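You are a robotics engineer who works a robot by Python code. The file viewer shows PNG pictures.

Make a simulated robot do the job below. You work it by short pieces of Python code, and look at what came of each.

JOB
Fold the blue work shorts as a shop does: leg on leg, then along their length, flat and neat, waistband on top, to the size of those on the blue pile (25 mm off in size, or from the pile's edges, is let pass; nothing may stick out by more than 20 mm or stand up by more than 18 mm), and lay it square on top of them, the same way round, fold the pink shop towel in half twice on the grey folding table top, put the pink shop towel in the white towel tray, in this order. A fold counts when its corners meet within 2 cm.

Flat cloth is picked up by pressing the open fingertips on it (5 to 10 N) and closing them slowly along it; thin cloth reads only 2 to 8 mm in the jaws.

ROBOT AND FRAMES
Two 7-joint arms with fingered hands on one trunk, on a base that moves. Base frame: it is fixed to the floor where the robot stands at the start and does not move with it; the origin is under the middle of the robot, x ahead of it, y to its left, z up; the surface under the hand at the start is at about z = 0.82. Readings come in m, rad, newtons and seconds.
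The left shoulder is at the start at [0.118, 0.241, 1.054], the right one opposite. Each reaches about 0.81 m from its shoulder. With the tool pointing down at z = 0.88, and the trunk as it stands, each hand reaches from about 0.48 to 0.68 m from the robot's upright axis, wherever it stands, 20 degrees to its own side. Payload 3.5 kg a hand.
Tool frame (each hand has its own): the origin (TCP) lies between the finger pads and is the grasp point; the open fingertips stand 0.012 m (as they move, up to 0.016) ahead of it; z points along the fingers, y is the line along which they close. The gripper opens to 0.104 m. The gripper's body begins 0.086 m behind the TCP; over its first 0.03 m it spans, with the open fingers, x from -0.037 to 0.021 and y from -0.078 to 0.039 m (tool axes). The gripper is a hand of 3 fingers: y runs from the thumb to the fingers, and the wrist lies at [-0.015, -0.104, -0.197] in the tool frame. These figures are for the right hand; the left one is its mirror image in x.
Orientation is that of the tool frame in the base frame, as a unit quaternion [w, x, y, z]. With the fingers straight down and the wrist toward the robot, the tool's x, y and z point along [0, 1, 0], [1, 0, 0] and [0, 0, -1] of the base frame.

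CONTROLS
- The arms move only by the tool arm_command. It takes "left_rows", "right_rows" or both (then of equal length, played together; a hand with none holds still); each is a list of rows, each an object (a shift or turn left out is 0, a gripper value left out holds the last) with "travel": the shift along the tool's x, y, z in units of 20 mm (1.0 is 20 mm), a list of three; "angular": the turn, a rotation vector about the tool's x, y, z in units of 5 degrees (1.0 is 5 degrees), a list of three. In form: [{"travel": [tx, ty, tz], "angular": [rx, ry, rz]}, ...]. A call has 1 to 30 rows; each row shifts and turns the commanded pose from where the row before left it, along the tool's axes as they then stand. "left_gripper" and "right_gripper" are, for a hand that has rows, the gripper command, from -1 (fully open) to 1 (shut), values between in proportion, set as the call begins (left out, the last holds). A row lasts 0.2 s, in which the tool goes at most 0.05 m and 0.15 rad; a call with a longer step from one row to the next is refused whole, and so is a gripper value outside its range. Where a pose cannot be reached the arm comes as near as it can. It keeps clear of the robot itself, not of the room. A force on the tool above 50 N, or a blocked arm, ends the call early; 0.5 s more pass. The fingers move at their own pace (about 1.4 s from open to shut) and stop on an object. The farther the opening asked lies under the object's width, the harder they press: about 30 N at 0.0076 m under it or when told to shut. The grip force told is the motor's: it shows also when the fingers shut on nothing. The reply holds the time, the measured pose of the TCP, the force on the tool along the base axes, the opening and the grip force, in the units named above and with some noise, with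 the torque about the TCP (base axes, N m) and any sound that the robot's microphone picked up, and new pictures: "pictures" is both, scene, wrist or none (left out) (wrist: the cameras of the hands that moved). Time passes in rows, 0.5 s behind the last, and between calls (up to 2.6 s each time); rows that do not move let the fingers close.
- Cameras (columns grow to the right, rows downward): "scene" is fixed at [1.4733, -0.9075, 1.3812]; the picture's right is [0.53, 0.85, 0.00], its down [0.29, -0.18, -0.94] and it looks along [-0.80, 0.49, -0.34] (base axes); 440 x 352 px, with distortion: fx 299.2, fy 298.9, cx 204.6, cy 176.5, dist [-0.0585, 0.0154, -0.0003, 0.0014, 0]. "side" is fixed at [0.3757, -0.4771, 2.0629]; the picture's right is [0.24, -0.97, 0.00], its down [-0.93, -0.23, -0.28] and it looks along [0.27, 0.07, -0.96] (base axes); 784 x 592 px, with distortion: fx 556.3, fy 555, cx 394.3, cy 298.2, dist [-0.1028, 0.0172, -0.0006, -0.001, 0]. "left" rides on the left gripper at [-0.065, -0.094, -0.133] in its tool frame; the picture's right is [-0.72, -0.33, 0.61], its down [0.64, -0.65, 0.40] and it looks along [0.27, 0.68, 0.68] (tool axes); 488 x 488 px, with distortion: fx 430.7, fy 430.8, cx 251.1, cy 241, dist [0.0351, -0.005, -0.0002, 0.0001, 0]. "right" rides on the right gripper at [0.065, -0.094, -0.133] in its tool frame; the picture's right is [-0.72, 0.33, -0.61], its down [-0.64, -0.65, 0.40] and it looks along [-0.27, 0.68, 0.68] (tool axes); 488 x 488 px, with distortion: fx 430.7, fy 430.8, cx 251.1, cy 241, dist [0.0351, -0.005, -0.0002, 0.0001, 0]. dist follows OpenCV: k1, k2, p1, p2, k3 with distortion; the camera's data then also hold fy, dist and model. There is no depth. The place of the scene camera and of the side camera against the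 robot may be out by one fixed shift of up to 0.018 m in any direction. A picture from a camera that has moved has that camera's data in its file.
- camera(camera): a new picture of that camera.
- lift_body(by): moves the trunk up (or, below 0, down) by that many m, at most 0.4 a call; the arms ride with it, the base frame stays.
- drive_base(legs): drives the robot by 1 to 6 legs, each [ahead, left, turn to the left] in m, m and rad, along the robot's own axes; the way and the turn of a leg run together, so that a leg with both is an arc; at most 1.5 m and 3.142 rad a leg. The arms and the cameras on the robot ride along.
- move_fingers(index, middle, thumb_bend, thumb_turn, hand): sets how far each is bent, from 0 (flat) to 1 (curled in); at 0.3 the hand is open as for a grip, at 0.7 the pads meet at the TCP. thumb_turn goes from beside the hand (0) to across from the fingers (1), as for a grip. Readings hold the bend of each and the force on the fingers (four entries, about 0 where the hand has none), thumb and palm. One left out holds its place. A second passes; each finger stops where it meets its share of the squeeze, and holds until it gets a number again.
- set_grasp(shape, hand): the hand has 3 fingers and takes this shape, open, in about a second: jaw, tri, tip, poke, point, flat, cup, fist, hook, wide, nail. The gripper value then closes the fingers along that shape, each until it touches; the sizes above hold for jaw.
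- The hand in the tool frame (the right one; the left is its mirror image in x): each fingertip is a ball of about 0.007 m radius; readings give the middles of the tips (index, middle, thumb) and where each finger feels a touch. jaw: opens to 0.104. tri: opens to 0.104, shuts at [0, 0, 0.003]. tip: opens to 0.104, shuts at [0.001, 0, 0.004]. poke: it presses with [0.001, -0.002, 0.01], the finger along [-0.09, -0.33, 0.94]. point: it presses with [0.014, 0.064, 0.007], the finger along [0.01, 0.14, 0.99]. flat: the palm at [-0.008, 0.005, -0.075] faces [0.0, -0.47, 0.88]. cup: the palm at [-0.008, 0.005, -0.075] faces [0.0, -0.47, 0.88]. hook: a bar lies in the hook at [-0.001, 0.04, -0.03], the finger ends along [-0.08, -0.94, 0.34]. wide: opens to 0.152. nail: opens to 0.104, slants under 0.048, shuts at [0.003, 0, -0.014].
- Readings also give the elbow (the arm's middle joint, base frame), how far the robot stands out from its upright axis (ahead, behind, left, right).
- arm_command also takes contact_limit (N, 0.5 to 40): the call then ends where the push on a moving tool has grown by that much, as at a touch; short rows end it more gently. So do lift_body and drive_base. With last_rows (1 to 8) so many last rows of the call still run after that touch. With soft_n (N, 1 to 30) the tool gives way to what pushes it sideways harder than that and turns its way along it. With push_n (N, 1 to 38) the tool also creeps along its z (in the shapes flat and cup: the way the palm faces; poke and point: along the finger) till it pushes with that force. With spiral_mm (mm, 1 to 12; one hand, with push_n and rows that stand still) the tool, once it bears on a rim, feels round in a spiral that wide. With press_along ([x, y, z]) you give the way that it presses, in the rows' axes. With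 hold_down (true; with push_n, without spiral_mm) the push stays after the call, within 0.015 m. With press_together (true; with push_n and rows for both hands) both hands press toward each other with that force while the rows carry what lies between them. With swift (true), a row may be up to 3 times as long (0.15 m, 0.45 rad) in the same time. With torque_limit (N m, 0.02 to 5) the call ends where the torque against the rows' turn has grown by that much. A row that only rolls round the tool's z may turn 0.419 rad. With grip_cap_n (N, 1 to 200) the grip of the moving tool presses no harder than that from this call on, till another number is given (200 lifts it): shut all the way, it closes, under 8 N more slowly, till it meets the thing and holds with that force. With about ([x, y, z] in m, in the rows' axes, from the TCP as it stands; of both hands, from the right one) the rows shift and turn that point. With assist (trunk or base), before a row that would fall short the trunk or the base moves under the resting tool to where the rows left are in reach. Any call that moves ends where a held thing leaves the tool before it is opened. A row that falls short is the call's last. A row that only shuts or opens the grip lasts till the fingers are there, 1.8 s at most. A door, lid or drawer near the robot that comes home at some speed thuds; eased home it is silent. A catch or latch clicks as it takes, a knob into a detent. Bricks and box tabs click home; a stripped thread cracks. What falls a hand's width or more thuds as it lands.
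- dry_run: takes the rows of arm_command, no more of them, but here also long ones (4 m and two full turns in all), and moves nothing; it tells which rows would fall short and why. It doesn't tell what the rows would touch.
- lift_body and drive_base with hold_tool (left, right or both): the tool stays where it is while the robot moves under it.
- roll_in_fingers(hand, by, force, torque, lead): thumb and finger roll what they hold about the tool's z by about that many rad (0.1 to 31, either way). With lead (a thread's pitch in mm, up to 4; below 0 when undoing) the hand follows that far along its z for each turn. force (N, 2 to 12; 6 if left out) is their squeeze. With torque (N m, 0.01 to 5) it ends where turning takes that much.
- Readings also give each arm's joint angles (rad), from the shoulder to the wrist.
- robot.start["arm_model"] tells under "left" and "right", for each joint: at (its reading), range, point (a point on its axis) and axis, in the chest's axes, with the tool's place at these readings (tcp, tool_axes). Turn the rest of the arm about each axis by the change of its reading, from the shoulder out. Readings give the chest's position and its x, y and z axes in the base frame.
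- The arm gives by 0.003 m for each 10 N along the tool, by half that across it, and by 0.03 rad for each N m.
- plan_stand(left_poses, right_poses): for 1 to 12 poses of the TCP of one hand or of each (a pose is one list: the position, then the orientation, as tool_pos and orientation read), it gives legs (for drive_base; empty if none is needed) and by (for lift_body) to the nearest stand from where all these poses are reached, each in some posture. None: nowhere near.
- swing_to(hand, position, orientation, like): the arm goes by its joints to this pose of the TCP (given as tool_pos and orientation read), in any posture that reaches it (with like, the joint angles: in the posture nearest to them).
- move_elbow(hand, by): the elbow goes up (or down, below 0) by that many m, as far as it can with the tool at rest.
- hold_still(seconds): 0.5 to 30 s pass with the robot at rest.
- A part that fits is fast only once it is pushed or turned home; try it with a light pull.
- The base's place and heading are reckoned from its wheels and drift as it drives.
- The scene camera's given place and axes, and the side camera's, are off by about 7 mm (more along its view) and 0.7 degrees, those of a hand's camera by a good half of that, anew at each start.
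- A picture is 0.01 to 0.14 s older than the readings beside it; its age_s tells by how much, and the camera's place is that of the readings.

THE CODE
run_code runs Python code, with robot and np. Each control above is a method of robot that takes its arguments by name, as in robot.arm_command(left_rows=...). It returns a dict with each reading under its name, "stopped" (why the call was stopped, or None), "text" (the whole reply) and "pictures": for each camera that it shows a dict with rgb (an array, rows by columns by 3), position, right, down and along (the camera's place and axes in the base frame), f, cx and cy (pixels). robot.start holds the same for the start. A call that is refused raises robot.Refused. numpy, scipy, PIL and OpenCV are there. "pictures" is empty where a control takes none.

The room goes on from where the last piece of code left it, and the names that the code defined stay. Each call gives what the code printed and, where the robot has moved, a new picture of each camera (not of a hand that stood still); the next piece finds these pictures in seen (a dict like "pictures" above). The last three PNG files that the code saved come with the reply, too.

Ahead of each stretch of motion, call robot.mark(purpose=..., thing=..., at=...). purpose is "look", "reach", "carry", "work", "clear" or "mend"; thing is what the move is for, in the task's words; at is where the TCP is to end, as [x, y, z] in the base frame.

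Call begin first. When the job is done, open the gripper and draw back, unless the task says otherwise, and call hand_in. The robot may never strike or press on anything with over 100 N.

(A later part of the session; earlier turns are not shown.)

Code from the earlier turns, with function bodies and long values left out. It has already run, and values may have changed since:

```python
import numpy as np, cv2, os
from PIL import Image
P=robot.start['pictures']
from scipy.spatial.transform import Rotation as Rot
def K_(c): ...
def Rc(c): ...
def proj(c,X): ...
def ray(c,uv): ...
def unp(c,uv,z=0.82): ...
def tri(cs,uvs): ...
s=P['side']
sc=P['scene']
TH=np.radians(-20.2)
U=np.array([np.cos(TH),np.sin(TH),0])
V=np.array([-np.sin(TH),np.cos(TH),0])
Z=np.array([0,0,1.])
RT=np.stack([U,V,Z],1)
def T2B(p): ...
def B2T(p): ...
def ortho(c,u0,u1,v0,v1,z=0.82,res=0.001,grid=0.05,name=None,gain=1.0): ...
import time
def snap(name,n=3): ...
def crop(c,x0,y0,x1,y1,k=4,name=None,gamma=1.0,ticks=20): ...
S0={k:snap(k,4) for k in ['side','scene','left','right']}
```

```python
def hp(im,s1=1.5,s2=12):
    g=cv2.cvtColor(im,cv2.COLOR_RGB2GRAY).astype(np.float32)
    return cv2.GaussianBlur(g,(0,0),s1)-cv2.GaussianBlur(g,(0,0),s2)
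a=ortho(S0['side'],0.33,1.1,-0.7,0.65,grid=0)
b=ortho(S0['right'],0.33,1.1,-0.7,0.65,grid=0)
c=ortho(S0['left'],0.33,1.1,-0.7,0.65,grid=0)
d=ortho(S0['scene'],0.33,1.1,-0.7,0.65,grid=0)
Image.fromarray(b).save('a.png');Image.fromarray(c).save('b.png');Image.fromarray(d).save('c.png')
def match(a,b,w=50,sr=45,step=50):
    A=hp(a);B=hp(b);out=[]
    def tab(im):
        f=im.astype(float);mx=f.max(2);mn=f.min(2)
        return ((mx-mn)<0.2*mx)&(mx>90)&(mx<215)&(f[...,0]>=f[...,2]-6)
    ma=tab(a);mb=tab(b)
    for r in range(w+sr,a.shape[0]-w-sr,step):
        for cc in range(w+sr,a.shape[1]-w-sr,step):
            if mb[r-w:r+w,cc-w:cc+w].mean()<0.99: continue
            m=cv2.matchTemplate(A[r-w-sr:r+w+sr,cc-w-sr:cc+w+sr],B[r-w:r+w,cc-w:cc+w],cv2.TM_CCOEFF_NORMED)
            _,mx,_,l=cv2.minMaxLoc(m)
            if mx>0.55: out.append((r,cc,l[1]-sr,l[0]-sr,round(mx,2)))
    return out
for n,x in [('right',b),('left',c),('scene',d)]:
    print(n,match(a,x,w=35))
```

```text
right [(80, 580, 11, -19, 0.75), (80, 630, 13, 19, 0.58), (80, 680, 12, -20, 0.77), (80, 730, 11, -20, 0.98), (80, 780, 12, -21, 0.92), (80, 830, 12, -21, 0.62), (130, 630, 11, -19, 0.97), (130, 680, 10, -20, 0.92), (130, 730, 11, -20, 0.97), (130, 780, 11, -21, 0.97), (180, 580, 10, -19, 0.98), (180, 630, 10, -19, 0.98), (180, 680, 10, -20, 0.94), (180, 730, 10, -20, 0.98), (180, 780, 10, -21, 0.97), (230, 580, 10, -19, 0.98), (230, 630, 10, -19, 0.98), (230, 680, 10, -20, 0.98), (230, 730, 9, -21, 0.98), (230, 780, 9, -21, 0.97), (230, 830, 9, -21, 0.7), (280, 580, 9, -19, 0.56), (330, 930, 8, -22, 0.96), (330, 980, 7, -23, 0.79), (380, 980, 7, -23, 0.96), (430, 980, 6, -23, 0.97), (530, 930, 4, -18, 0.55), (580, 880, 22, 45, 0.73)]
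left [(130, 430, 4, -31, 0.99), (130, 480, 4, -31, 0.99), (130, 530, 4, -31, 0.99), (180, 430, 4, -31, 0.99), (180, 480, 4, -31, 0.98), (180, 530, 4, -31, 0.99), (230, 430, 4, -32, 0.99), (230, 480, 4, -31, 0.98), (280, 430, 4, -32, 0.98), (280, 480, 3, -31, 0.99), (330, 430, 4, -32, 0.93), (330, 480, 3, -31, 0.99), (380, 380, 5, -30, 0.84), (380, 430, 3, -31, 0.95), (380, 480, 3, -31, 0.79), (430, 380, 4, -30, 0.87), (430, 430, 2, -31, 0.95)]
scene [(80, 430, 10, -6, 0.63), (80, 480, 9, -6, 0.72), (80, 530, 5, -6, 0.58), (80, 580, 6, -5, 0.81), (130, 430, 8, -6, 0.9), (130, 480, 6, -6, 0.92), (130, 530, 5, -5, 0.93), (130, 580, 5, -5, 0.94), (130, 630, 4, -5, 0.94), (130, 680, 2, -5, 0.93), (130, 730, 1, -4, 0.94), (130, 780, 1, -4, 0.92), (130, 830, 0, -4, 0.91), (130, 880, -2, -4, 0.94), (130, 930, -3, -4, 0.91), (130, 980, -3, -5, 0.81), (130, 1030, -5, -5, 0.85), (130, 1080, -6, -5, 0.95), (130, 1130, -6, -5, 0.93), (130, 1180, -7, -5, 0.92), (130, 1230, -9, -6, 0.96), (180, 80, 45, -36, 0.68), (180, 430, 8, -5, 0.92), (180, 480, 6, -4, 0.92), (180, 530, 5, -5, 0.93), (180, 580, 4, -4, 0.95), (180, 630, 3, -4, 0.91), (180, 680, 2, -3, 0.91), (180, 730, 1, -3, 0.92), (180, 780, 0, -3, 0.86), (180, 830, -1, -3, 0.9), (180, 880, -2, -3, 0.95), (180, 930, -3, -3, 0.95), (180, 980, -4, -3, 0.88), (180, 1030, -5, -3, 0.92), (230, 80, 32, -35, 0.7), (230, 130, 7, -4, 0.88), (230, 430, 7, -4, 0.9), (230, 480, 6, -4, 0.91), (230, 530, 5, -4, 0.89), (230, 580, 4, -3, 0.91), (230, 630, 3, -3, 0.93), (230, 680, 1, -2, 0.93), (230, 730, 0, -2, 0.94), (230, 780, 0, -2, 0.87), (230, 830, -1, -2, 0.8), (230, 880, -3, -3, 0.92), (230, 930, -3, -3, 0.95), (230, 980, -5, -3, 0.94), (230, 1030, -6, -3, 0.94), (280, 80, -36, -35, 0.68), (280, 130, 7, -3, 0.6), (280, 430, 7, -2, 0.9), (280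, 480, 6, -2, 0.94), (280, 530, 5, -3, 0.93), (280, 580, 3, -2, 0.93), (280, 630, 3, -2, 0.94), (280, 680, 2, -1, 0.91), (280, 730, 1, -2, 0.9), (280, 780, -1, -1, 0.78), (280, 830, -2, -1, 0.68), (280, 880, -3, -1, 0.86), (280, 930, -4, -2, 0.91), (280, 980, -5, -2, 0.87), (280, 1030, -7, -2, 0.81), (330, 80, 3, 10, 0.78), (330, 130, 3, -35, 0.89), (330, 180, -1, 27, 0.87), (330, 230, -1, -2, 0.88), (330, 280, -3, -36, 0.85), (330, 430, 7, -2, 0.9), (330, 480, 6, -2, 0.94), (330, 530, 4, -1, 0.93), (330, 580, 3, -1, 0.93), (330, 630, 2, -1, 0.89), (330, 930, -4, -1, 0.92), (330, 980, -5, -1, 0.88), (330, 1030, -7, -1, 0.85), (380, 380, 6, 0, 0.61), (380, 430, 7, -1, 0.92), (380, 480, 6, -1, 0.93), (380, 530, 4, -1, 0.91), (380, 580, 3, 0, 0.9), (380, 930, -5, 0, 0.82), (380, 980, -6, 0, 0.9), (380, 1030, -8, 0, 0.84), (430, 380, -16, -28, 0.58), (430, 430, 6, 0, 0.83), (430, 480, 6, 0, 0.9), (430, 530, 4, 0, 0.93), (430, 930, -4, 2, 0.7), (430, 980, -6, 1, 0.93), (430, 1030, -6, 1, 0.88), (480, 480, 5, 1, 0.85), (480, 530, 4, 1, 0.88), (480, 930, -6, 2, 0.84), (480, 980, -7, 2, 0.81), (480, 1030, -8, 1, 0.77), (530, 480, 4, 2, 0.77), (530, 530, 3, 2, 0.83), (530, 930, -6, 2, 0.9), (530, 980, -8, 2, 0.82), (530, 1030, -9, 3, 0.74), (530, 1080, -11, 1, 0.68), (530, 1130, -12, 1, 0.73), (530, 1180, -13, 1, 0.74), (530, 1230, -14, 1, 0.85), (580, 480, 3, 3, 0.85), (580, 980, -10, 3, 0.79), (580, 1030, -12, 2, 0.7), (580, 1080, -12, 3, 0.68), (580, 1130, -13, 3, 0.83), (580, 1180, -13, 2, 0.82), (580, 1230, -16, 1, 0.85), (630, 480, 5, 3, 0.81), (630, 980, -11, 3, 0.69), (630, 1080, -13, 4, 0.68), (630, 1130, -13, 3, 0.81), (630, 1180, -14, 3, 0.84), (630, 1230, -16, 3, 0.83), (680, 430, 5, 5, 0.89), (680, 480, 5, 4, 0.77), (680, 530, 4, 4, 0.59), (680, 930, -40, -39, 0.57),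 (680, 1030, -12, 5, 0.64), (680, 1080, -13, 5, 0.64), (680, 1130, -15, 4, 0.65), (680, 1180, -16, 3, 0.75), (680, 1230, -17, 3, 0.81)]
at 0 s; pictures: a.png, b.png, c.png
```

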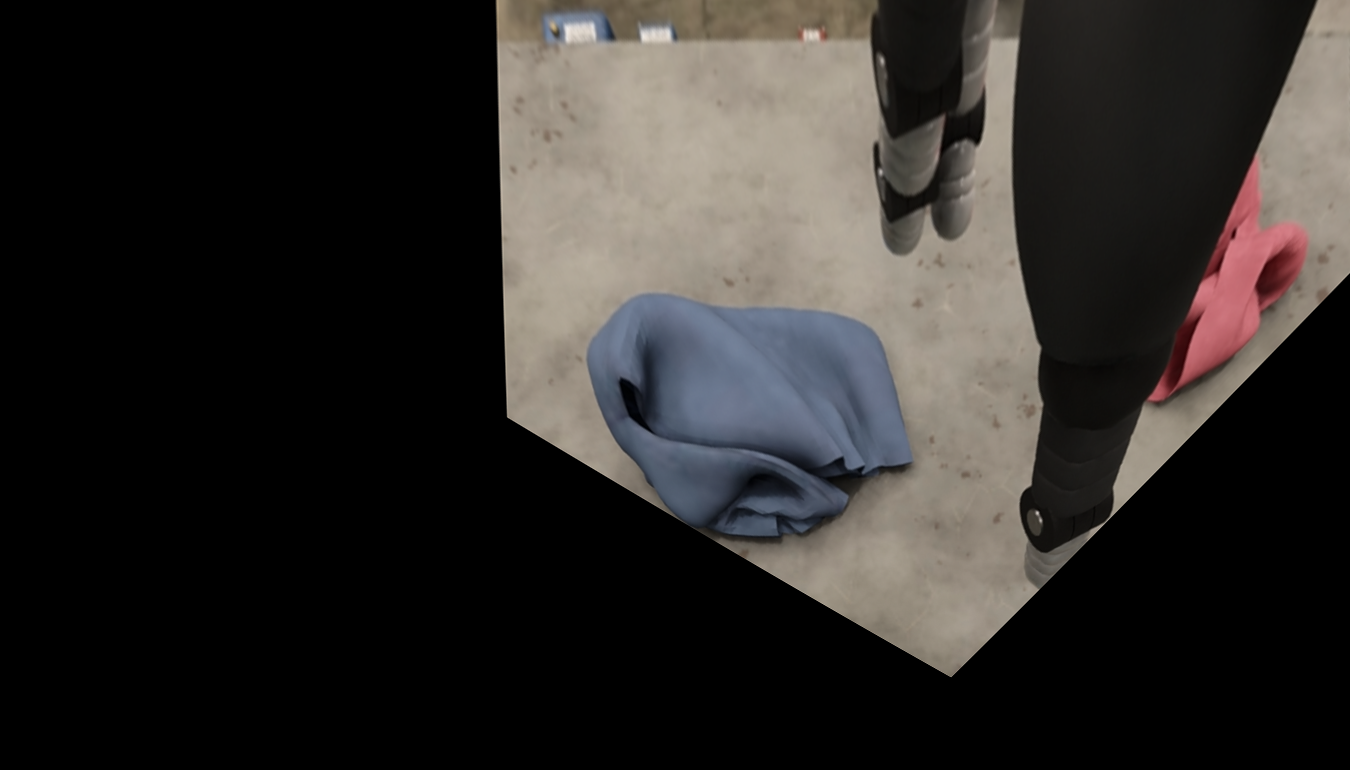

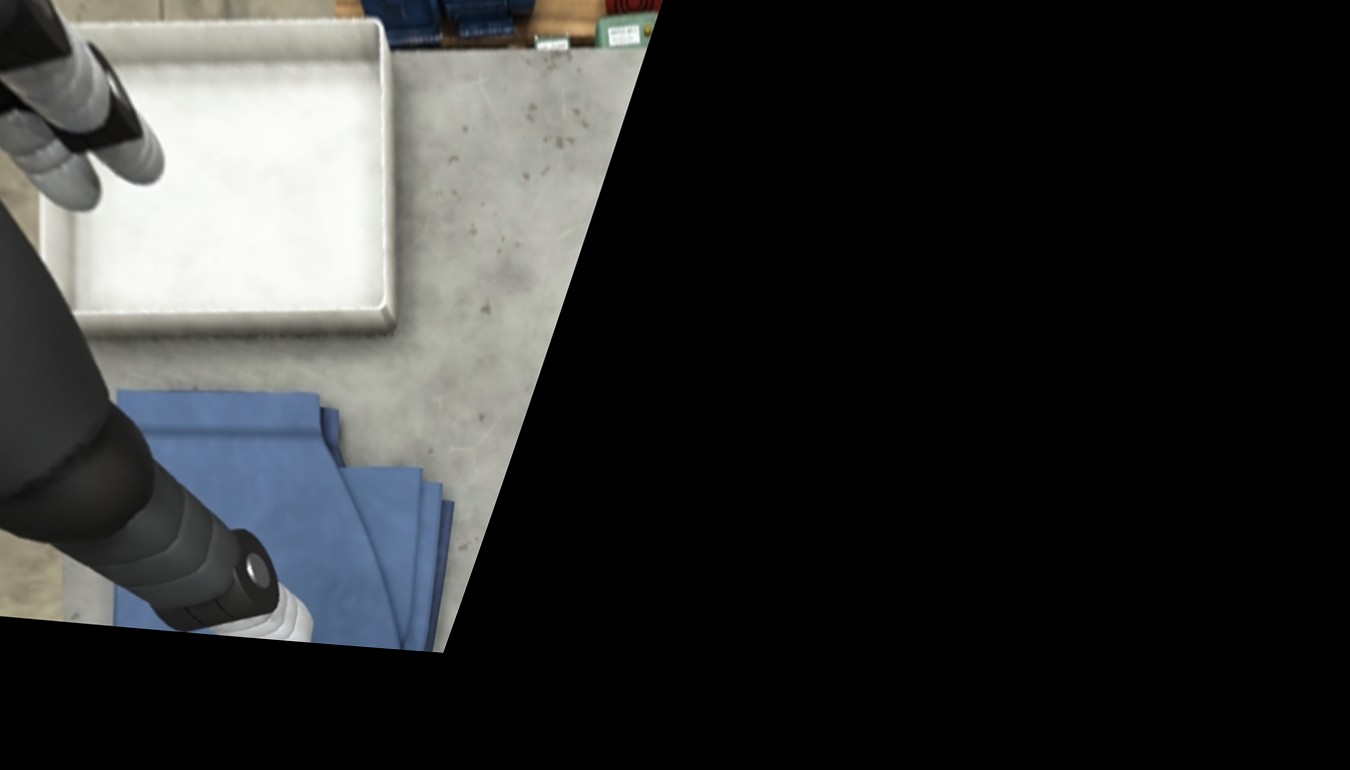

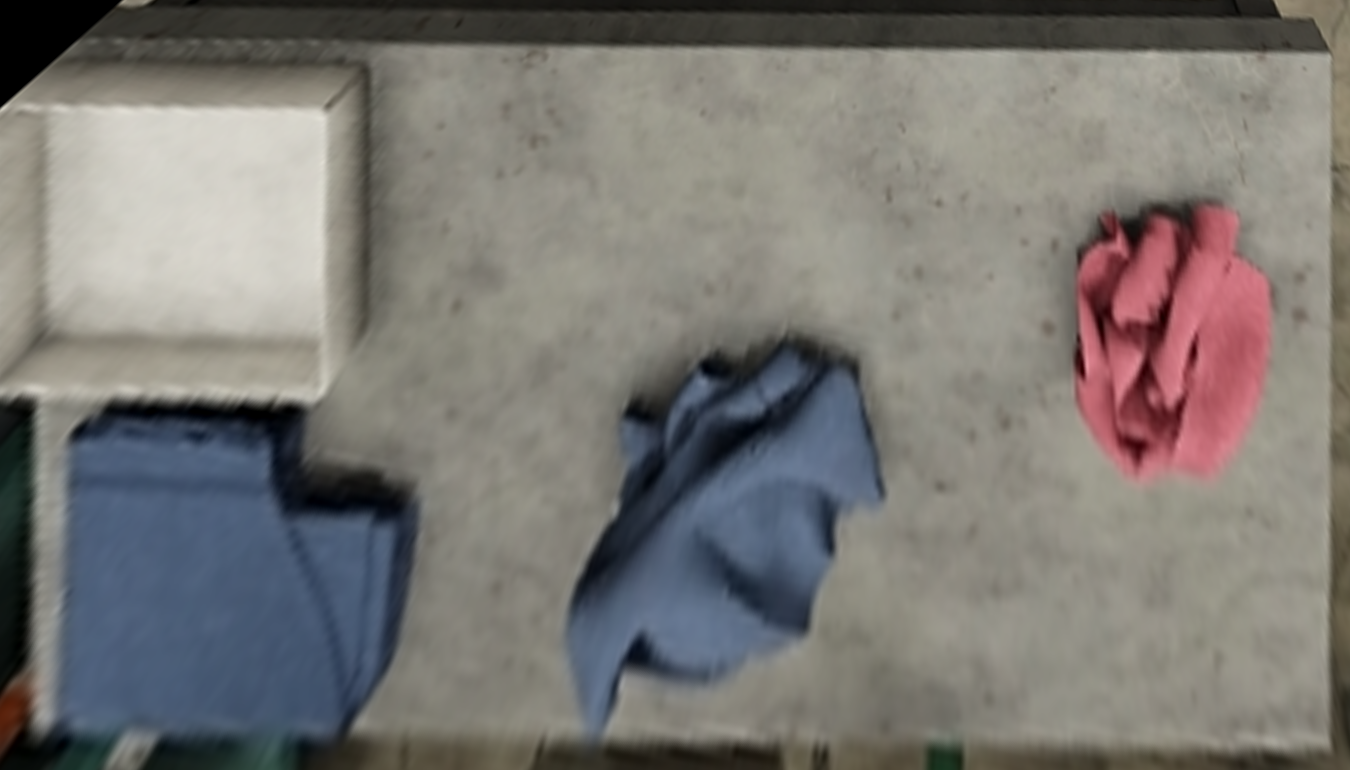

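```python
def q2R(q): return Rot.from_quat([q[1],q[2],q[3],q[0]]).as_matrix()
def R2q(R):
    q=Rot.from_matrix(R).as_quat();return [float(q[3]),float(q[0]),float(q[1]),float(q[2])]
def tips(st,h):
    return np.array(st[h+'_fingertips'])@q2R(st[h+'_orientation']).T+np.array(st[h+'_tool_pos'])
def overlay(c,pts,box,k=4,r=0.007,gamma=0.7):
    x0,y0,x1,y1=box
    im=crop(c,x0,y0,x1,y1,k,None,gamma)
    for X in pts:
        p=proj(c,X)[0];d=np.linalg.norm(X-c['position'])
        cv2.circle(im,(int((p[0]-x0+.5)*k),int((p[1]-y0+.5)*k)),int(r/d*c['f']*k),(255,0,0),1)
    return im
st=robot.start
i1=overlay(S0['right'],tips(st,'right'),(230,170,350,290),6)
i2=overlay(S0['left'],tips(st,'left'),(160,170,280,290),6)
Image.fromarray(np.hstack([i1,i2])).save('a.png')
i1=overlay(S0['side'],tips(st,'left'),(60,215,150,335),8)
i2=overlay(S0['side'],tips(st,'right'),(310,405,400,525),8)
Image.fromarray(np.hstack([i1,i2])).save('b.png')
i1=overlay(S0['scene'],tips(st,'left'),(245,65,305,125),12)
i2=overlay(S0['scene'],tips(st,'right'),(135,100,195,160),12)
Image.fromarray(np.hstack([i1,i2])).save('c.png')
for h in ['left','right']: print(proj(S0[h],tips(st,h)))
```

```text
[[233.6169 231.8991]
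 [210.1815 254.4476]
 [330.538  485.1473]]
[[266.1957 229.0127]
 [289.5883 250.7036]
 [166.4493 483.1126]]
at 0 s; pictures: a.png, b.png, c.png
```

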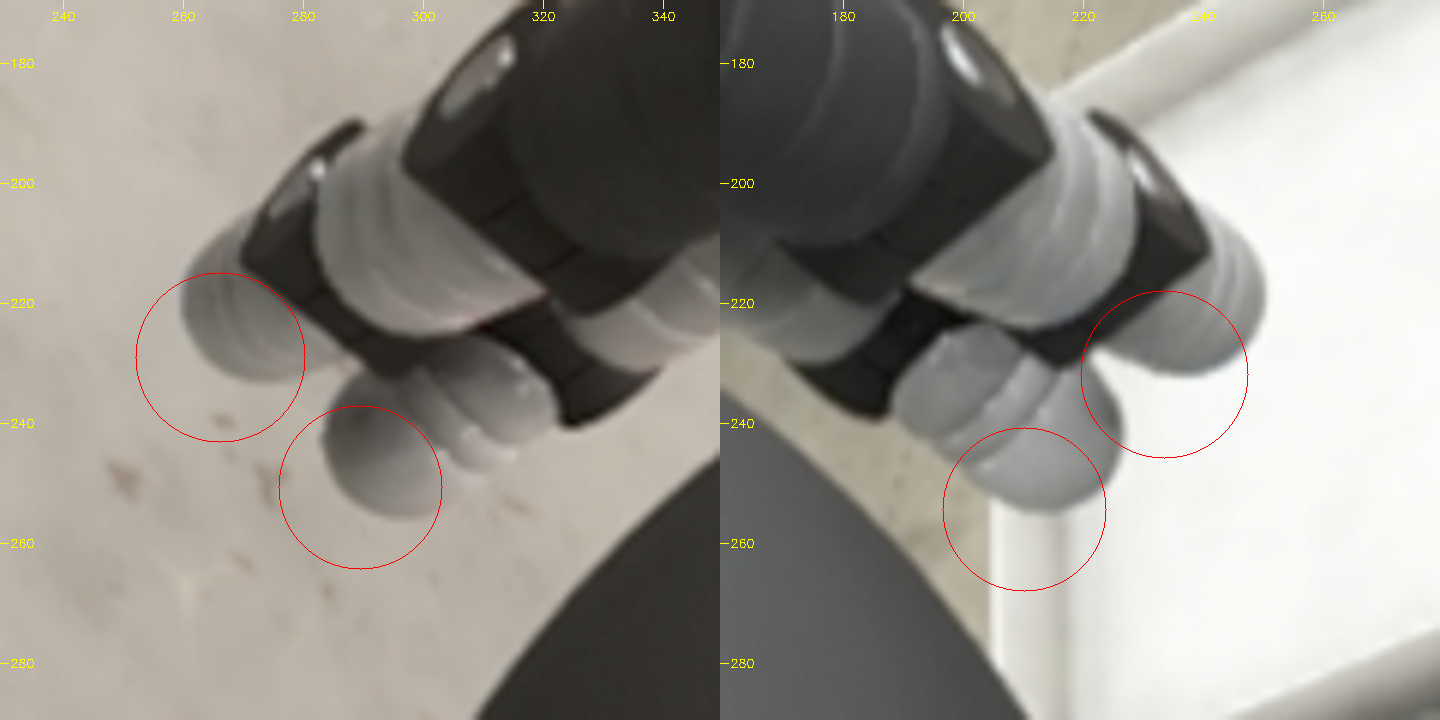

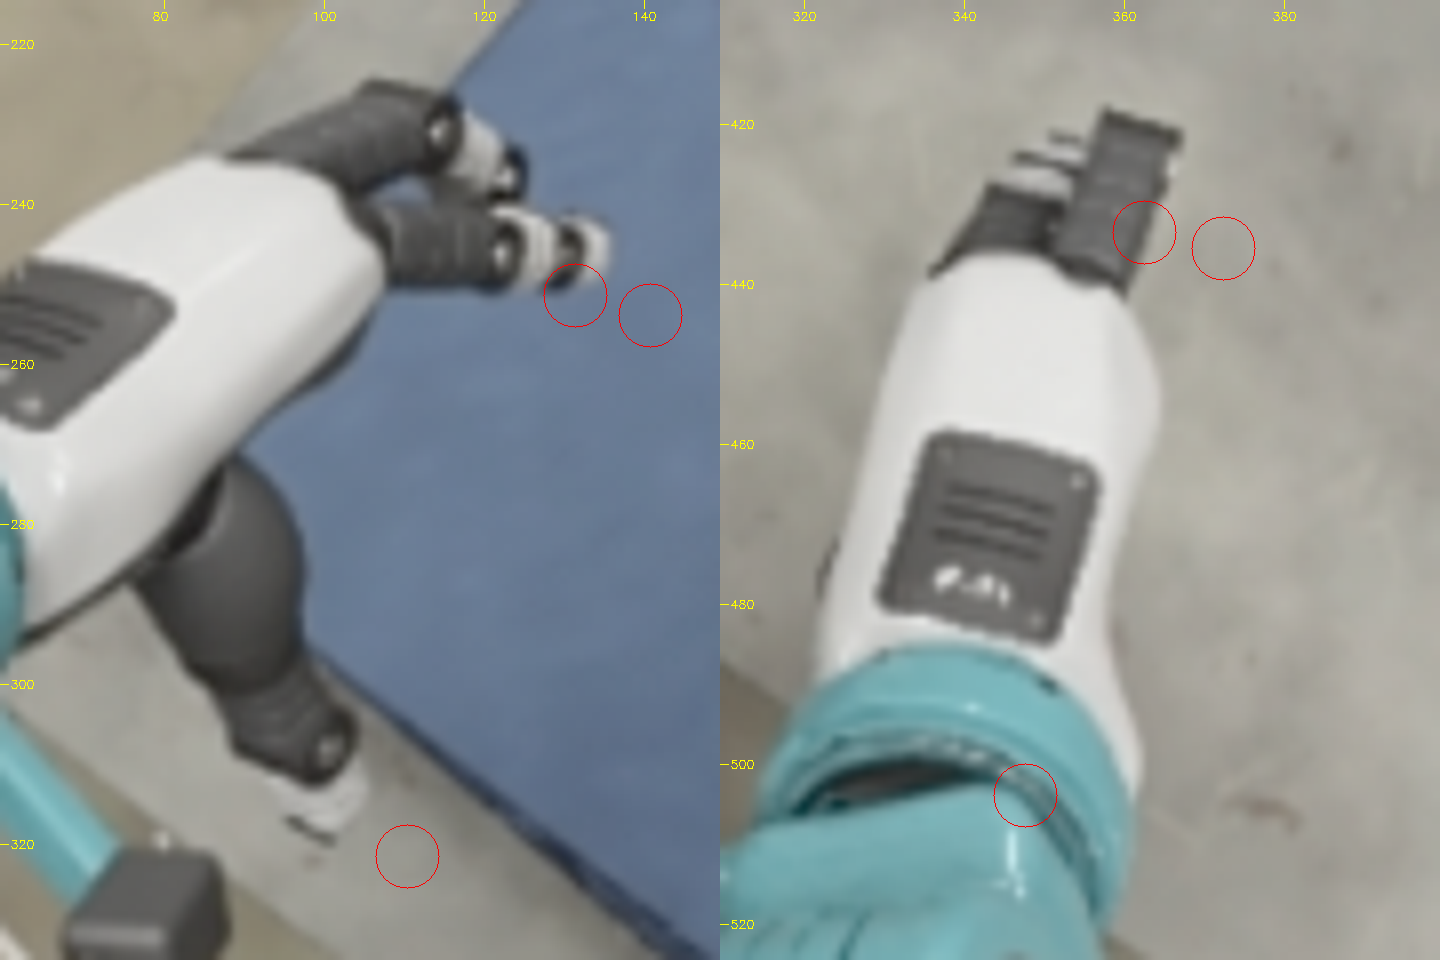

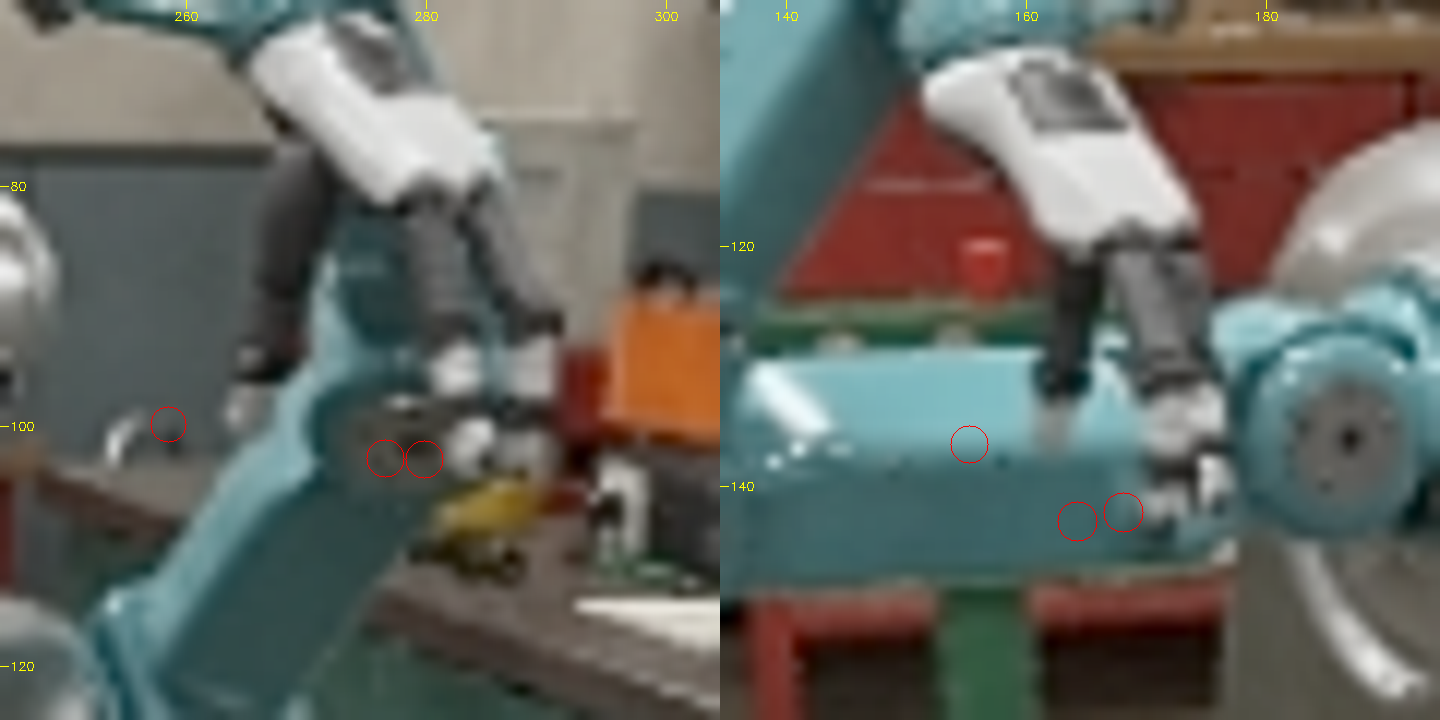

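```python
from scipy.optimize import least_squares
ZT=0.82
def tabmask(im):
    f=im.astype(float);mx=f.max(2);mn=f.min(2)
    return ((mx-mn)<0.24*mx)&(mx>80)&(mx<225)&(f[...,0]>=f[...,2]-8)
def matchpix(ca,cb,w=35,sr=40,step=45,thr=0.88,z=None):
    z=ZT if z is None else z
    u1,v1=1.06,0.62
    a=ortho(ca,0.36,u1,-0.70,v1,z=z,grid=0);b=ortho(cb,0.36,u1,-0.70,v1,z=z,grid=0)
    A=np.pad(hp(a),sr);B=hp(b);mb=tabmask(b);out=[]
    for r in range(w,a.shape[0]-w,step):
        for cc in range(w,a.shape[1]-w,step):
            if mb[r-w:r+w,cc-w:cc+w].mean()<0.995: continue
            m=cv2.matchTemplate(A[r-w:r+w+2*sr,cc-w:cc+w+2*sr],B[r-w:r+w,cc-w:cc+w],cv2.TM_CCOEFF_NORMED)
            _,mx,_,l=cv2.minMaxLoc(m)
            if mx>thr and 0<l[0]<2*sr and 0<l[1]<2*sr:
                x,y=l
                dx=0.5*(m[y,x-1]-m[y,x+1])/(m[y,x-1]-2*m[y,x]+m[y,x+1]);dy=0.5*(m[y-1,x]-m[y+1,x])/(m[y-1,x]-2*m[y,x]+m[y+1,x])
                Xa=T2B([u1-(r+y+dy-sr)*.001,v1-(cc+x+dx-sr)*.001,z]);Xb=T2B([u1-r*.001,v1-cc*.001,z])
                out.append(np.r_[proj(ca,Xa)[0],proj(cb,Xb)[0]])
    return np.array(out).reshape(-1,4)
def adj(c,x):
    # x: shift(3) and rotation (3), in the camera's own axes
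    c=dict(c);R=Rc(c);c['position']=c['position']+x[:3]@R
    R2=Rot.from_rotvec(x[3:6]).as_matrix().T@R
    c['right'],c['down'],c['along']=R2;return c
M={k:matchpix(S0['side'],S0[k]) for k in ['scene','left','right']}
print({k:len(v) for k,v in M.items()})
TL,TR=tips(st,'left'),tips(st,'right')
obs=[('right',TR[0],(273.5,219),3),('right',TR[1],(296.8,242),3),('left',TL[0],(236.5,218),3),('left',TL[1],(213,241),3),
 ('side',TL[0],(131.5,246.5),1.5),('side',TL[2],(100.5,314.5),1.5),
 ('scene',TL[2],(265,98.5),.8),('scene',TL[0],(283.5,102),.8),('scene',TR[2],(162,135),.8),('scene',TR[1],(171,142),.8)]
def cams(x):
    C={k:adj(S0[k],x[6*i:6*i+6]) for i,k in enumerate(['side','scene','left','right'])}
    for k in ['side','scene']: C[k]['position']=C[k]['position']+x[24:27]
    return C
def res(x):
    C=cams(x);z=0.82+x[27];r=[]
    for k,m in M.items():
        r.append(((unp(C['side'],m[:,:2],z)-unp(C[k],m[:,2:],z))[:,:2]/(0.002 if k=='scene' else 0.001)).ravel())
    for k,X,uv,sg in obs: r.append((proj(C[k],X)[0]-uv)/sg)
    r+= [x[0:3]/.005,x[3:6]/.008,x[6:9]/.005,x[9:12]/.008,x[12:15]/.003,x[15:18]/.005,x[18:21]/.003,x[21:24]/.005,x[24:27]/.01,x[27:]/.004]
    return np.concatenate(r)
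sol=least_squares(res,np.zeros(28),loss='soft_l1',x_scale=0.005);X0=sol.x
print(X0[:24].reshape(4,6),X0[24:]);r=res(X0);print(np.std(r),r[-48:])
C0=cams(X0)
ortho(C0['side'],0.3,1.12,-0.72,0.72,name='a.png');
```

```text
{'scene': 86, 'left': 18, 'right': 28}
[[ 0.0026  0.0025 -0.0012 -0.0033  0.005  -0.    ]
 [ 0.0013  0.0005 -0.     -0.0016 -0.0123 -0.0088]
 [-0.0008  0.0061  0.0022  0.0007 -0.0044  0.0024]
 [-0.0038  0.0038  0.0009 -0.0022 -0.0012 -0.0014]] [-0.0043 -0.0117 -0.0001 -0.001 ]
1.1160220562349539 [ 0.3604  0.4534  0.3455  0.1273  0.1566  0.5675  0.1081  0.6265 -0.4702 -0.0233 -0.1647 -0.4899  0.5155  1.3153  0.3037  0.6104  0.0057  0.5919  0.1836
 -0.0995  0.5156  0.5011 -0.2328 -0.4129  0.6203 -0.0036  0.2531  0.1085 -0.0097 -0.1979 -1.5371 -1.1033 -0.2731  2.0281  0.7415  0.1417 -0.8879  0.4774
 -1.2691  1.2576  0.293  -0.4303 -0.2395 -0.2843 -0.4345 -1.168  -0.0097 -0.2529]
at 0 s; pictures: a.png
```

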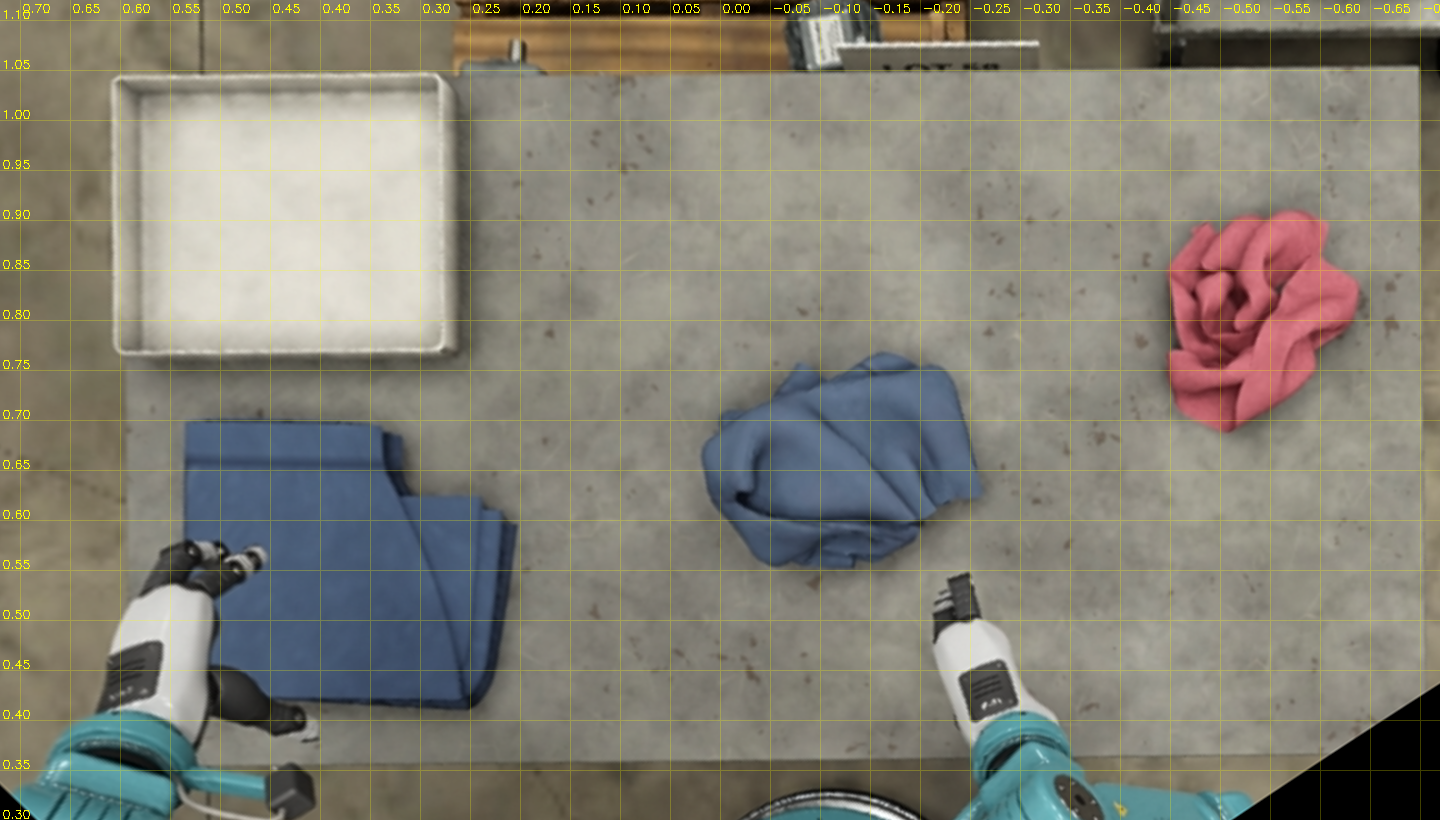

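```python
TH=np.radians(-19.8)
U=np.array([np.cos(TH),np.sin(TH),0]);V=np.array([-np.sin(TH),np.cos(TH),0]);RT=np.stack([U,V,Z],1)
AM=robot.start['arm_model']
def rodr(a,t):
    Kx=np.array([[0,-a[2],a[1]],[a[2],0,-a[0]],[-a[1],a[0],0]]);return np.eye(3)+np.sin(t)*Kx+(1-np.cos(t))*Kx@Kx
ARM={}
for h in ['left','right']:
    m=AM[h];ax=np.array(m['axis']);ax/=np.linalg.norm(ax,axis=1,keepdims=True)
    ARM[h]=dict(at=np.array(m['at']),lo=np.array(m['range'])[:,0],hi=np.array(m['range'])[:,1],pt=np.array(m['point']),ax=ax,tcp=np.array(m['tcp']),R=Rot.from_matrix(np.array(m['tool_axes']).T).as_matrix())
def fk(h,q):
    m=ARM[h];R=np.eye(3);t=np.zeros(3);ps=[];as_=[]
    for i in range(7):
        ps.append(R@m['pt'][i]+t);as_.append(R@m['ax'][i])
        Ri=rodr(m['ax'][i],q[i]-m['at'][i]);t=t+R@(m['pt'][i]-Ri@m['pt'][i]);R=R@Ri
    return R@m['tcp']+t,R@m['R'],np.array(ps),np.array(as_)
def chest(st): return np.array(st['chest position']),np.array(st['chest axes']).T
for h in ['left','right']:
    cp,cR=chest(st);p,R,ps,_=fk(h,st[h+'_joint angles']);print(cR@p+cp,(cR@R).round(3),ps@cR.T+cp)
    p,R,ps,a_=fk(h,np.zeros(7));print('zero',p,R,ps,a_)
def logR(R):
    return Rot.from_matrix(R).as_rotvec()
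def ik(h,p,R,q0,ch,it=60,mar=0.03):
    cp,cR=ch;pt=cR.T@(p-cp);Rt=cR.T@R;m=ARM[h];lo=m['lo']+mar;hi=m['hi']-mar;q=np.clip(np.array(q0,float),lo,hi)
    for k in range(it):
        pp,RR,ps,a=fk(h,q);e=np.r_[pt-pp,0.25*logR(Rt@RR.T)]
        n=np.linalg.norm(e)
        if n<3e-4: break
        J=np.r_[np.cross(a,pp-ps).T,0.25*a.T];free=np.ones(7,bool)
        for _ in range(3):
            Jf=J*free;dq=Jf.T@np.linalg.solve(Jf@Jf.T+(1e-4+0.05*n*n)*np.eye(6),e)
            bad=((q<=lo+1e-6)&(dq<0))|((q>=hi-1e-6)&(dq>0))
            if not bad.any(): break
            free&=~bad
        dq*=min(1,0.4/(np.abs(dq).max()+1e-9));q=np.clip(q+dq,lo,hi)
    return q,n,ps@cR.T+cp
R0=np.array([[0,1,0],[1,0,0],[0,0,-1.]]).T
def ori(yaw=0,pitch=0,roll=0,frame=None):
    # yaw (deg, left +) of tool y from table-forward; pitch + tips the fingers toward tool y; roll about tool y
    F=RT if frame is None else frame
    return F@rodr(Z,np.radians(yaw))@R0@rodr([1,0,0],-np.radians(pitch))@rodr([0,1,0],np.radians(roll))
print(ori(0,30,frame=np.eye(3)))
```

```text
[ 0.5221 -0.0054  1.252 ] [[-0.     1.    -0.001]
 [ 1.     0.    -0.   ]
 [-0.    -0.001 -1.   ]] [[0.1189 0.1731 1.0545]
 [0.1189 0.2401 1.0545]
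 [0.1891 0.2342 1.1113]
 [0.3422 0.1957 1.2544]
 [0.3828 0.1454 1.3221]
 [0.4179 0.0097 1.4494]
 [0.4509 0.0097 1.4054]]
zero [-0.0153  0.2254 -0.8003] [[ 0.      0.7986 -0.6018]
 [ 1.      0.      0.    ]
 [ 0.0001 -0.6018 -0.7986]] [[ 0.02    0.1735  0.    ]
 [ 0.02    0.2405  0.    ]
 [ 0.02    0.2405 -0.0905]
 [ 0.0487  0.2406 -0.3016]
 [ 0.02    0.2405 -0.3907]
 [ 0.02    0.2406 -0.58  ]
 [ 0.02    0.2405 -0.6349]] [[ 0.     -1.      0.    ]
 [ 1.      0.     -0.0001]
 [ 0.     -0.      1.    ]
 [-0.0001 -1.      0.    ]
 [ 0.     -0.      1.    ]
 [ 0.     -1.     -0.    ]
 [-0.     -0.0001  1.    ]]
[ 0.3445 -0.4218  1.1034] [[-0.001  1.    -0.   ]
 [ 1.     0.001 -0.001]
 [-0.001 -0.    -1.   ]] [[ 0.1189 -0.1739  1.0545]
 [ 0.1189 -0.2409  1.0545]
 [ 0.1192 -0.3313  1.0502]
 [ 0.1319 -0.5434  1.0658]
 [ 0.1709 -0.5264  1.1492]
 [ 0.2401 -0.4367  1.3007]
 [ 0.2732 -0.4367  1.2569]]
zero [-0.0153 -0.2255 -0.8004] [[-0.0003  0.7986 -0.6019]
 [ 1.      0.0002 -0.0002]
 [-0.     -0.6019 -0.7986]] [[ 0.02   -0.1735  0.    ]
 [ 0.02   -0.2405  0.    ]
 [ 0.02   -0.2405 -0.0905]
 [ 0.0487 -0.2405 -0.3016]
 [ 0.02   -0.2405 -0.3907]
 [ 0.02   -0.2405 -0.58  ]
 [ 0.02   -0.2405 -0.635 ]] [[ 0.     -1.      0.    ]
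 [-1.      0.      0.0001]
 [-0.0001 -0.     -1.    ]
 [-0.     -1.     -0.    ]
 [-0.      0.     -1.    ]
 [ 0.0001 -1.      0.    ]
 [-0.0001  0.     -1.    ]]
[[ 0.     0.866  0.5  ]
 [ 1.     0.     0.   ]
 [ 0.     0.5   -0.866]]
at 0 s; pictures: none, as the robot has not moved
```

```python
for n,pts in {'A':dict(right=(170,302),side=(390,394),scene=(177,213.5)),'B':dict(right=(113,269),side=(361,389)),'C':dict(right=(44,229),side=(326,389)),
  'D':dict(right=(84,78),side=(310,336),scene=(228,189)),'E':dict(side=(359,303.5),scene=(229,224)),'F':dict(side=(319,303),scene=(244,217.5)),'G':dict(side=(382,321),scene=(212,222.5)),
  'H':dict(right=(138,249),side=(361,388),scene=(191,199)),'I':dict(right=(145,267),side=(371,389),scene=(188,207))}.items():
    X,e=tri([C0[k] for k in pts],list(pts.values()));print(n,B2T(X),e)
def chT(x=0.0997,z=1.06,pitch=15.9,bu=0,bv=0,yaw=0):
    Ry=RT@rodr(Z,np.radians(yaw))
    return T2B([bu,bv,0])+Ry@np.array([x,0,z]),Ry@rodr([0,1,0],np.radians(pitch))
SEED={'left':[[0.6,0.6,0.0,1.4,0,-1.0,0],[0.3,1.2,-1.0,1.8,1.5,-1.5,0.5],[1.0,1.0,-1.0,1.2,1.2,-1.2,0.5],[0.3,1.2,1.0,1.8,1.5,-1.5,0.5],[0.3,1.2,1.0,1.8,-1.5,-1.5,-0.5]]}
SEED['right']=SEED['left']
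def reach(h,p,R,ch):
    for s_ in SEED[h]:
        q,n,ps=ik(h,p,R,s_,ch,it=40)
        if n<1e-3 and ps[3,2]>0.92: return q
    return None
t0=time.time()
for yaw in [0,45,90]:
    print('right yaw',yaw)
    for u in np.arange(0.95,0.34,-0.1):
        print('%.2f'%u,''.join('#' if reach('right',T2B([u,v,0.83]),ori(yaw),chT()) is not None else '.' for v in np.arange(0.3,-0.65,-0.1)))
print(time.time()-t0)
```

```text
A [ 0.6229 -0.2646  0.8293] [0.0026, 0.0035, 0.001]
B [ 0.5968 -0.202   0.8172] [0.0016, 0.0016]
C [ 0.5529 -0.1385  0.8312] [0.0007, 0.0007]
D [ 0.6219 -0.0556  0.9214] [0.0069, 0.0042, 0.0031]
E [ 0.7542 -0.0871  0.8347] [0.0002, 0.0002]
F [ 0.7045 -0.0106  0.8287] [0.0017, 0.0017]
G [ 0.7479 -0.1528  0.8439] [0.0028, 0.0028]
H [ 0.5957 -0.2051  0.8756] [0.001, 0.0012, 0.001]
I [ 0.6087 -0.2208  0.8474] [0.0017, 0.0021, 0.0021]
right yaw 0
0.95 ..........
0.85 ..........
0.75 ...#####..
0.65 ..########
0.55 ..########
0.45 ..###..###
0.35 ..##....##
right yaw 45
0.95 ..........
0.85 ..........
0.75 ....##....
0.65 ..#######.
0.55 .#########
0.45 .#########
0.35 .#.....###
right yaw 90
0.95 ..........
0.85 ..........
0.75 ..........
0.65 ...####...
0.55 .########.
0.45 .#########
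0.35 .#..######
37.398592472076416
at 0 s; pictures: none, as the robot has not moved
```

```python
def pose(pT,R): return [float(x) for x in T2B(pT)]+R2q(R)
for u in [0.75,0.8,0.85,0.9,0.95,1.0]:
    try:
        r=robot.plan_stand(left_poses=[pose([u,0.12,0.83],ori(0))],right_poses=[pose([u,-0.36,0.83],ori(0))])
        print(u,r['text'])
    except robot.Refused as e: print(u,e)
crop(S0['scene'],100,30,310,200,6,'a.png',0.7)
crop(S0['side'],0,400,420,592,3,'b.png',0.7);
```

```text
0.75 legs: [[0.075, -0.075, 0.0], [0.0, 0.0, -0.262]]
by: 0.0
0.8 legs: [[0.225, -0.15, 0.0]]
by: 0.1
0.85 legs: [[0.225, -0.15, 0.0], [0.0, 0.0, -0.262]]
by: 0.1
0.9 legs: [[0.225, -0.225, 0.0], [0.0, 0.0, -0.262]]
by: 0.1
0.95 legs: [[0.225, -0.225, 0.0], [0.0, 0.0, -0.262]]
by: 0.1
1.0 legs: None
by: None
at 0 s; pictures: scene, side, a.png, b.png
```

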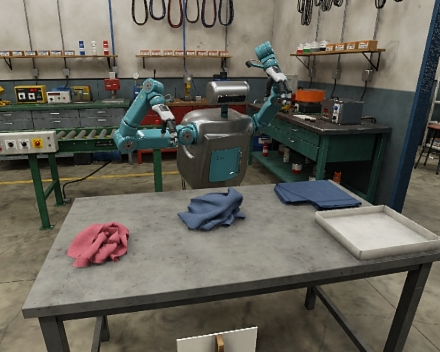

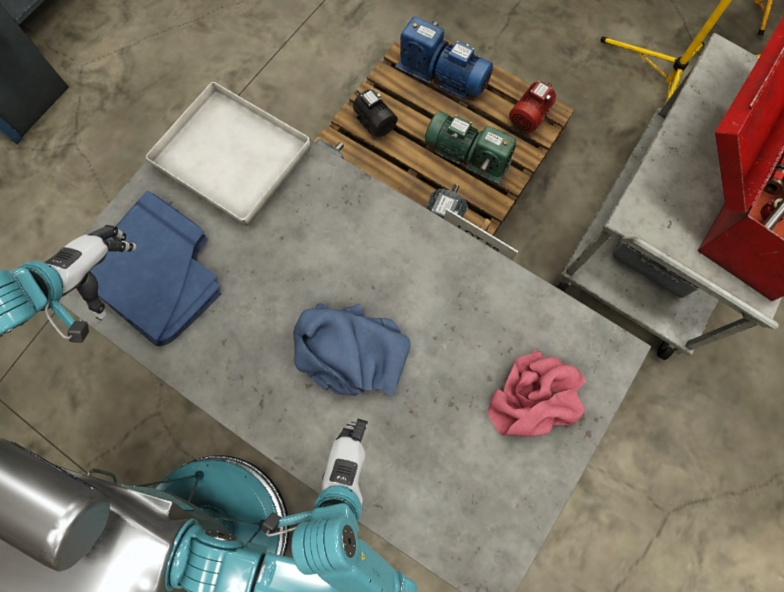

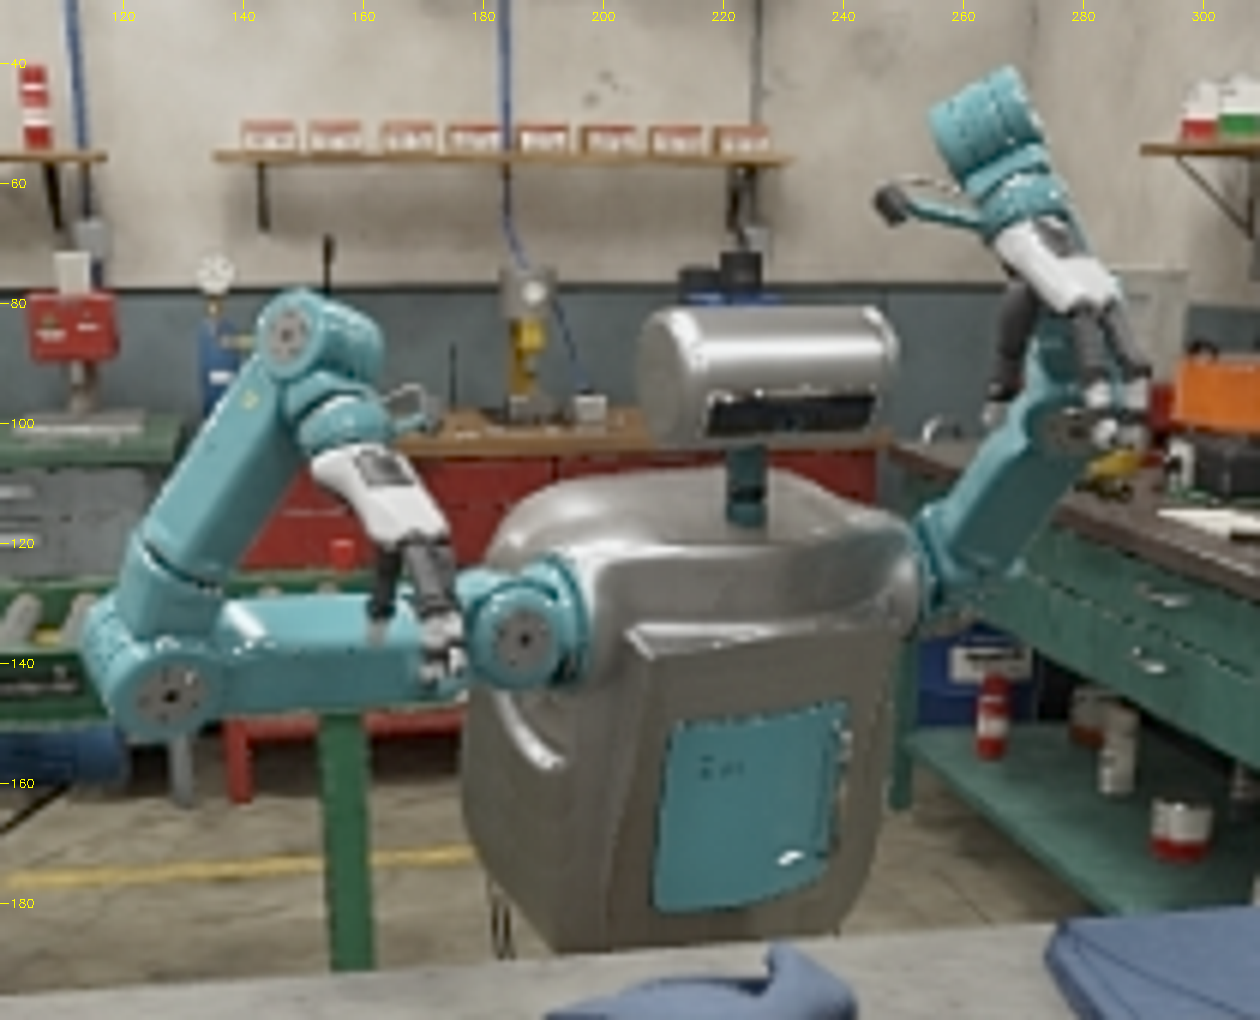

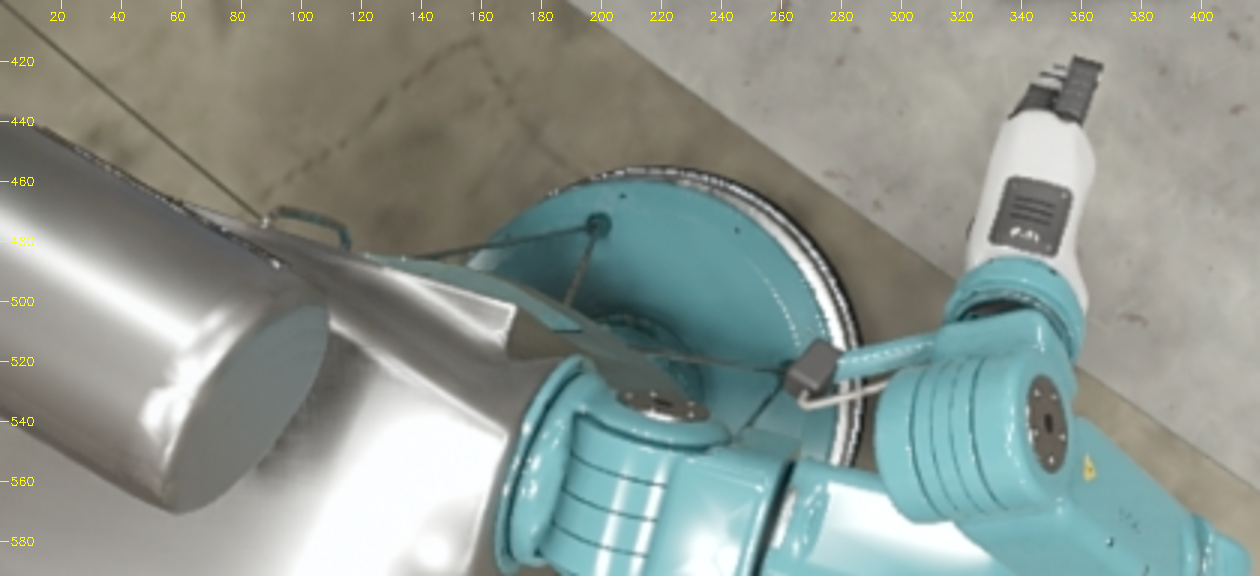

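```python
def symm(c,a,b):
    f=lambda x:np.r_[proj(c,[x[0],-x[1],x[2]])[0]-a,proj(c,[x[0],x[1],x[2]])[0]-b]
    r=least_squares(f,[0.2,0.1,0.9]);return r.x,r.fun
print(symm(C0['scene'],(212,150),(240,146.5)))
print(symm(C0['scene'],(208.5,181),(237.5,175)))
print(symm(C0['scene'],(208,139),(245,134)))
print(tri([C0['scene'],C0['side']],[(208,139),(171,501)]))
print(tri([C0['scene'],C0['side']],[(212,150),(175,510)]))
print(tri([C0['scene'],C0['side']],[(240.5,153),(105,472)]))
print(tri([C0['scene'],C0['side']],[(208.5,181),(200,512)]))
print(unp(C0['side'],[(215,455),(288,535),(160,485)],0.15))
for u in [0.85,0.9]:
  for v in [-0.1]:
    r=robot.plan_stand(right_poses=[pose([u,v,0.83],ori(0))]);print(u,r['text'])
for u in [1.0,1.05,1.1,1.2,1.4]:
    r=robot.plan_stand(right_poses=[pose([u,-0.2,0.9],ori(0,40))]);print(u,r['text'])
```

```text
(array([0.1725, 0.0924, 0.9631]), array([ 0.0628,  0.4034, -0.0661, -0.4264]))
(array([0.1519, 0.1   , 0.7831]), array([ 0.0182,  0.0854, -0.0193, -0.0904]))
(array([0.1767, 0.121 , 1.0293]), array([-0.0072, -0.0545,  0.0077,  0.0587]))
(array([ 0.1923, -0.1301,  1.0334]), [0.0005, 0.0005])
(array([ 0.1724, -0.1071,  0.9649]), [0.0122, 0.0122])
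(array([0.196 , 0.0672, 0.929 ]), [0.0107, 0.0107])
(array([ 0.1474, -0.1056,  0.782 ]), [0.007, 0.007])
[[ 0.223   0.0832  0.15  ]
 [ 0.0398 -0.2275  0.15  ]
 [ 0.0799  0.2342  0.15  ]]
0.85 legs: [[0.075, 0.0, 0.0]]
by: -0.1
0.9 legs: [[0.15, 0.0, 0.0]]
by: 0.0
1.0 legs: [[0.15, 0.0, 0.0]]
by: 0.0
1.05 legs: [[0.225, -0.15, 0.0]]
by: 0.1
1.1 legs: [[0.225, -0.15, 0.0], [0.0, 0.0, 0.262]]
by: 0.1
1.2 legs: [[0.15, -0.3, 0.0], [0.0, 0.0, 1.047]]
by: 0.1
1.4 legs: None
by: None
at 0 s; pictures: scene, side
```

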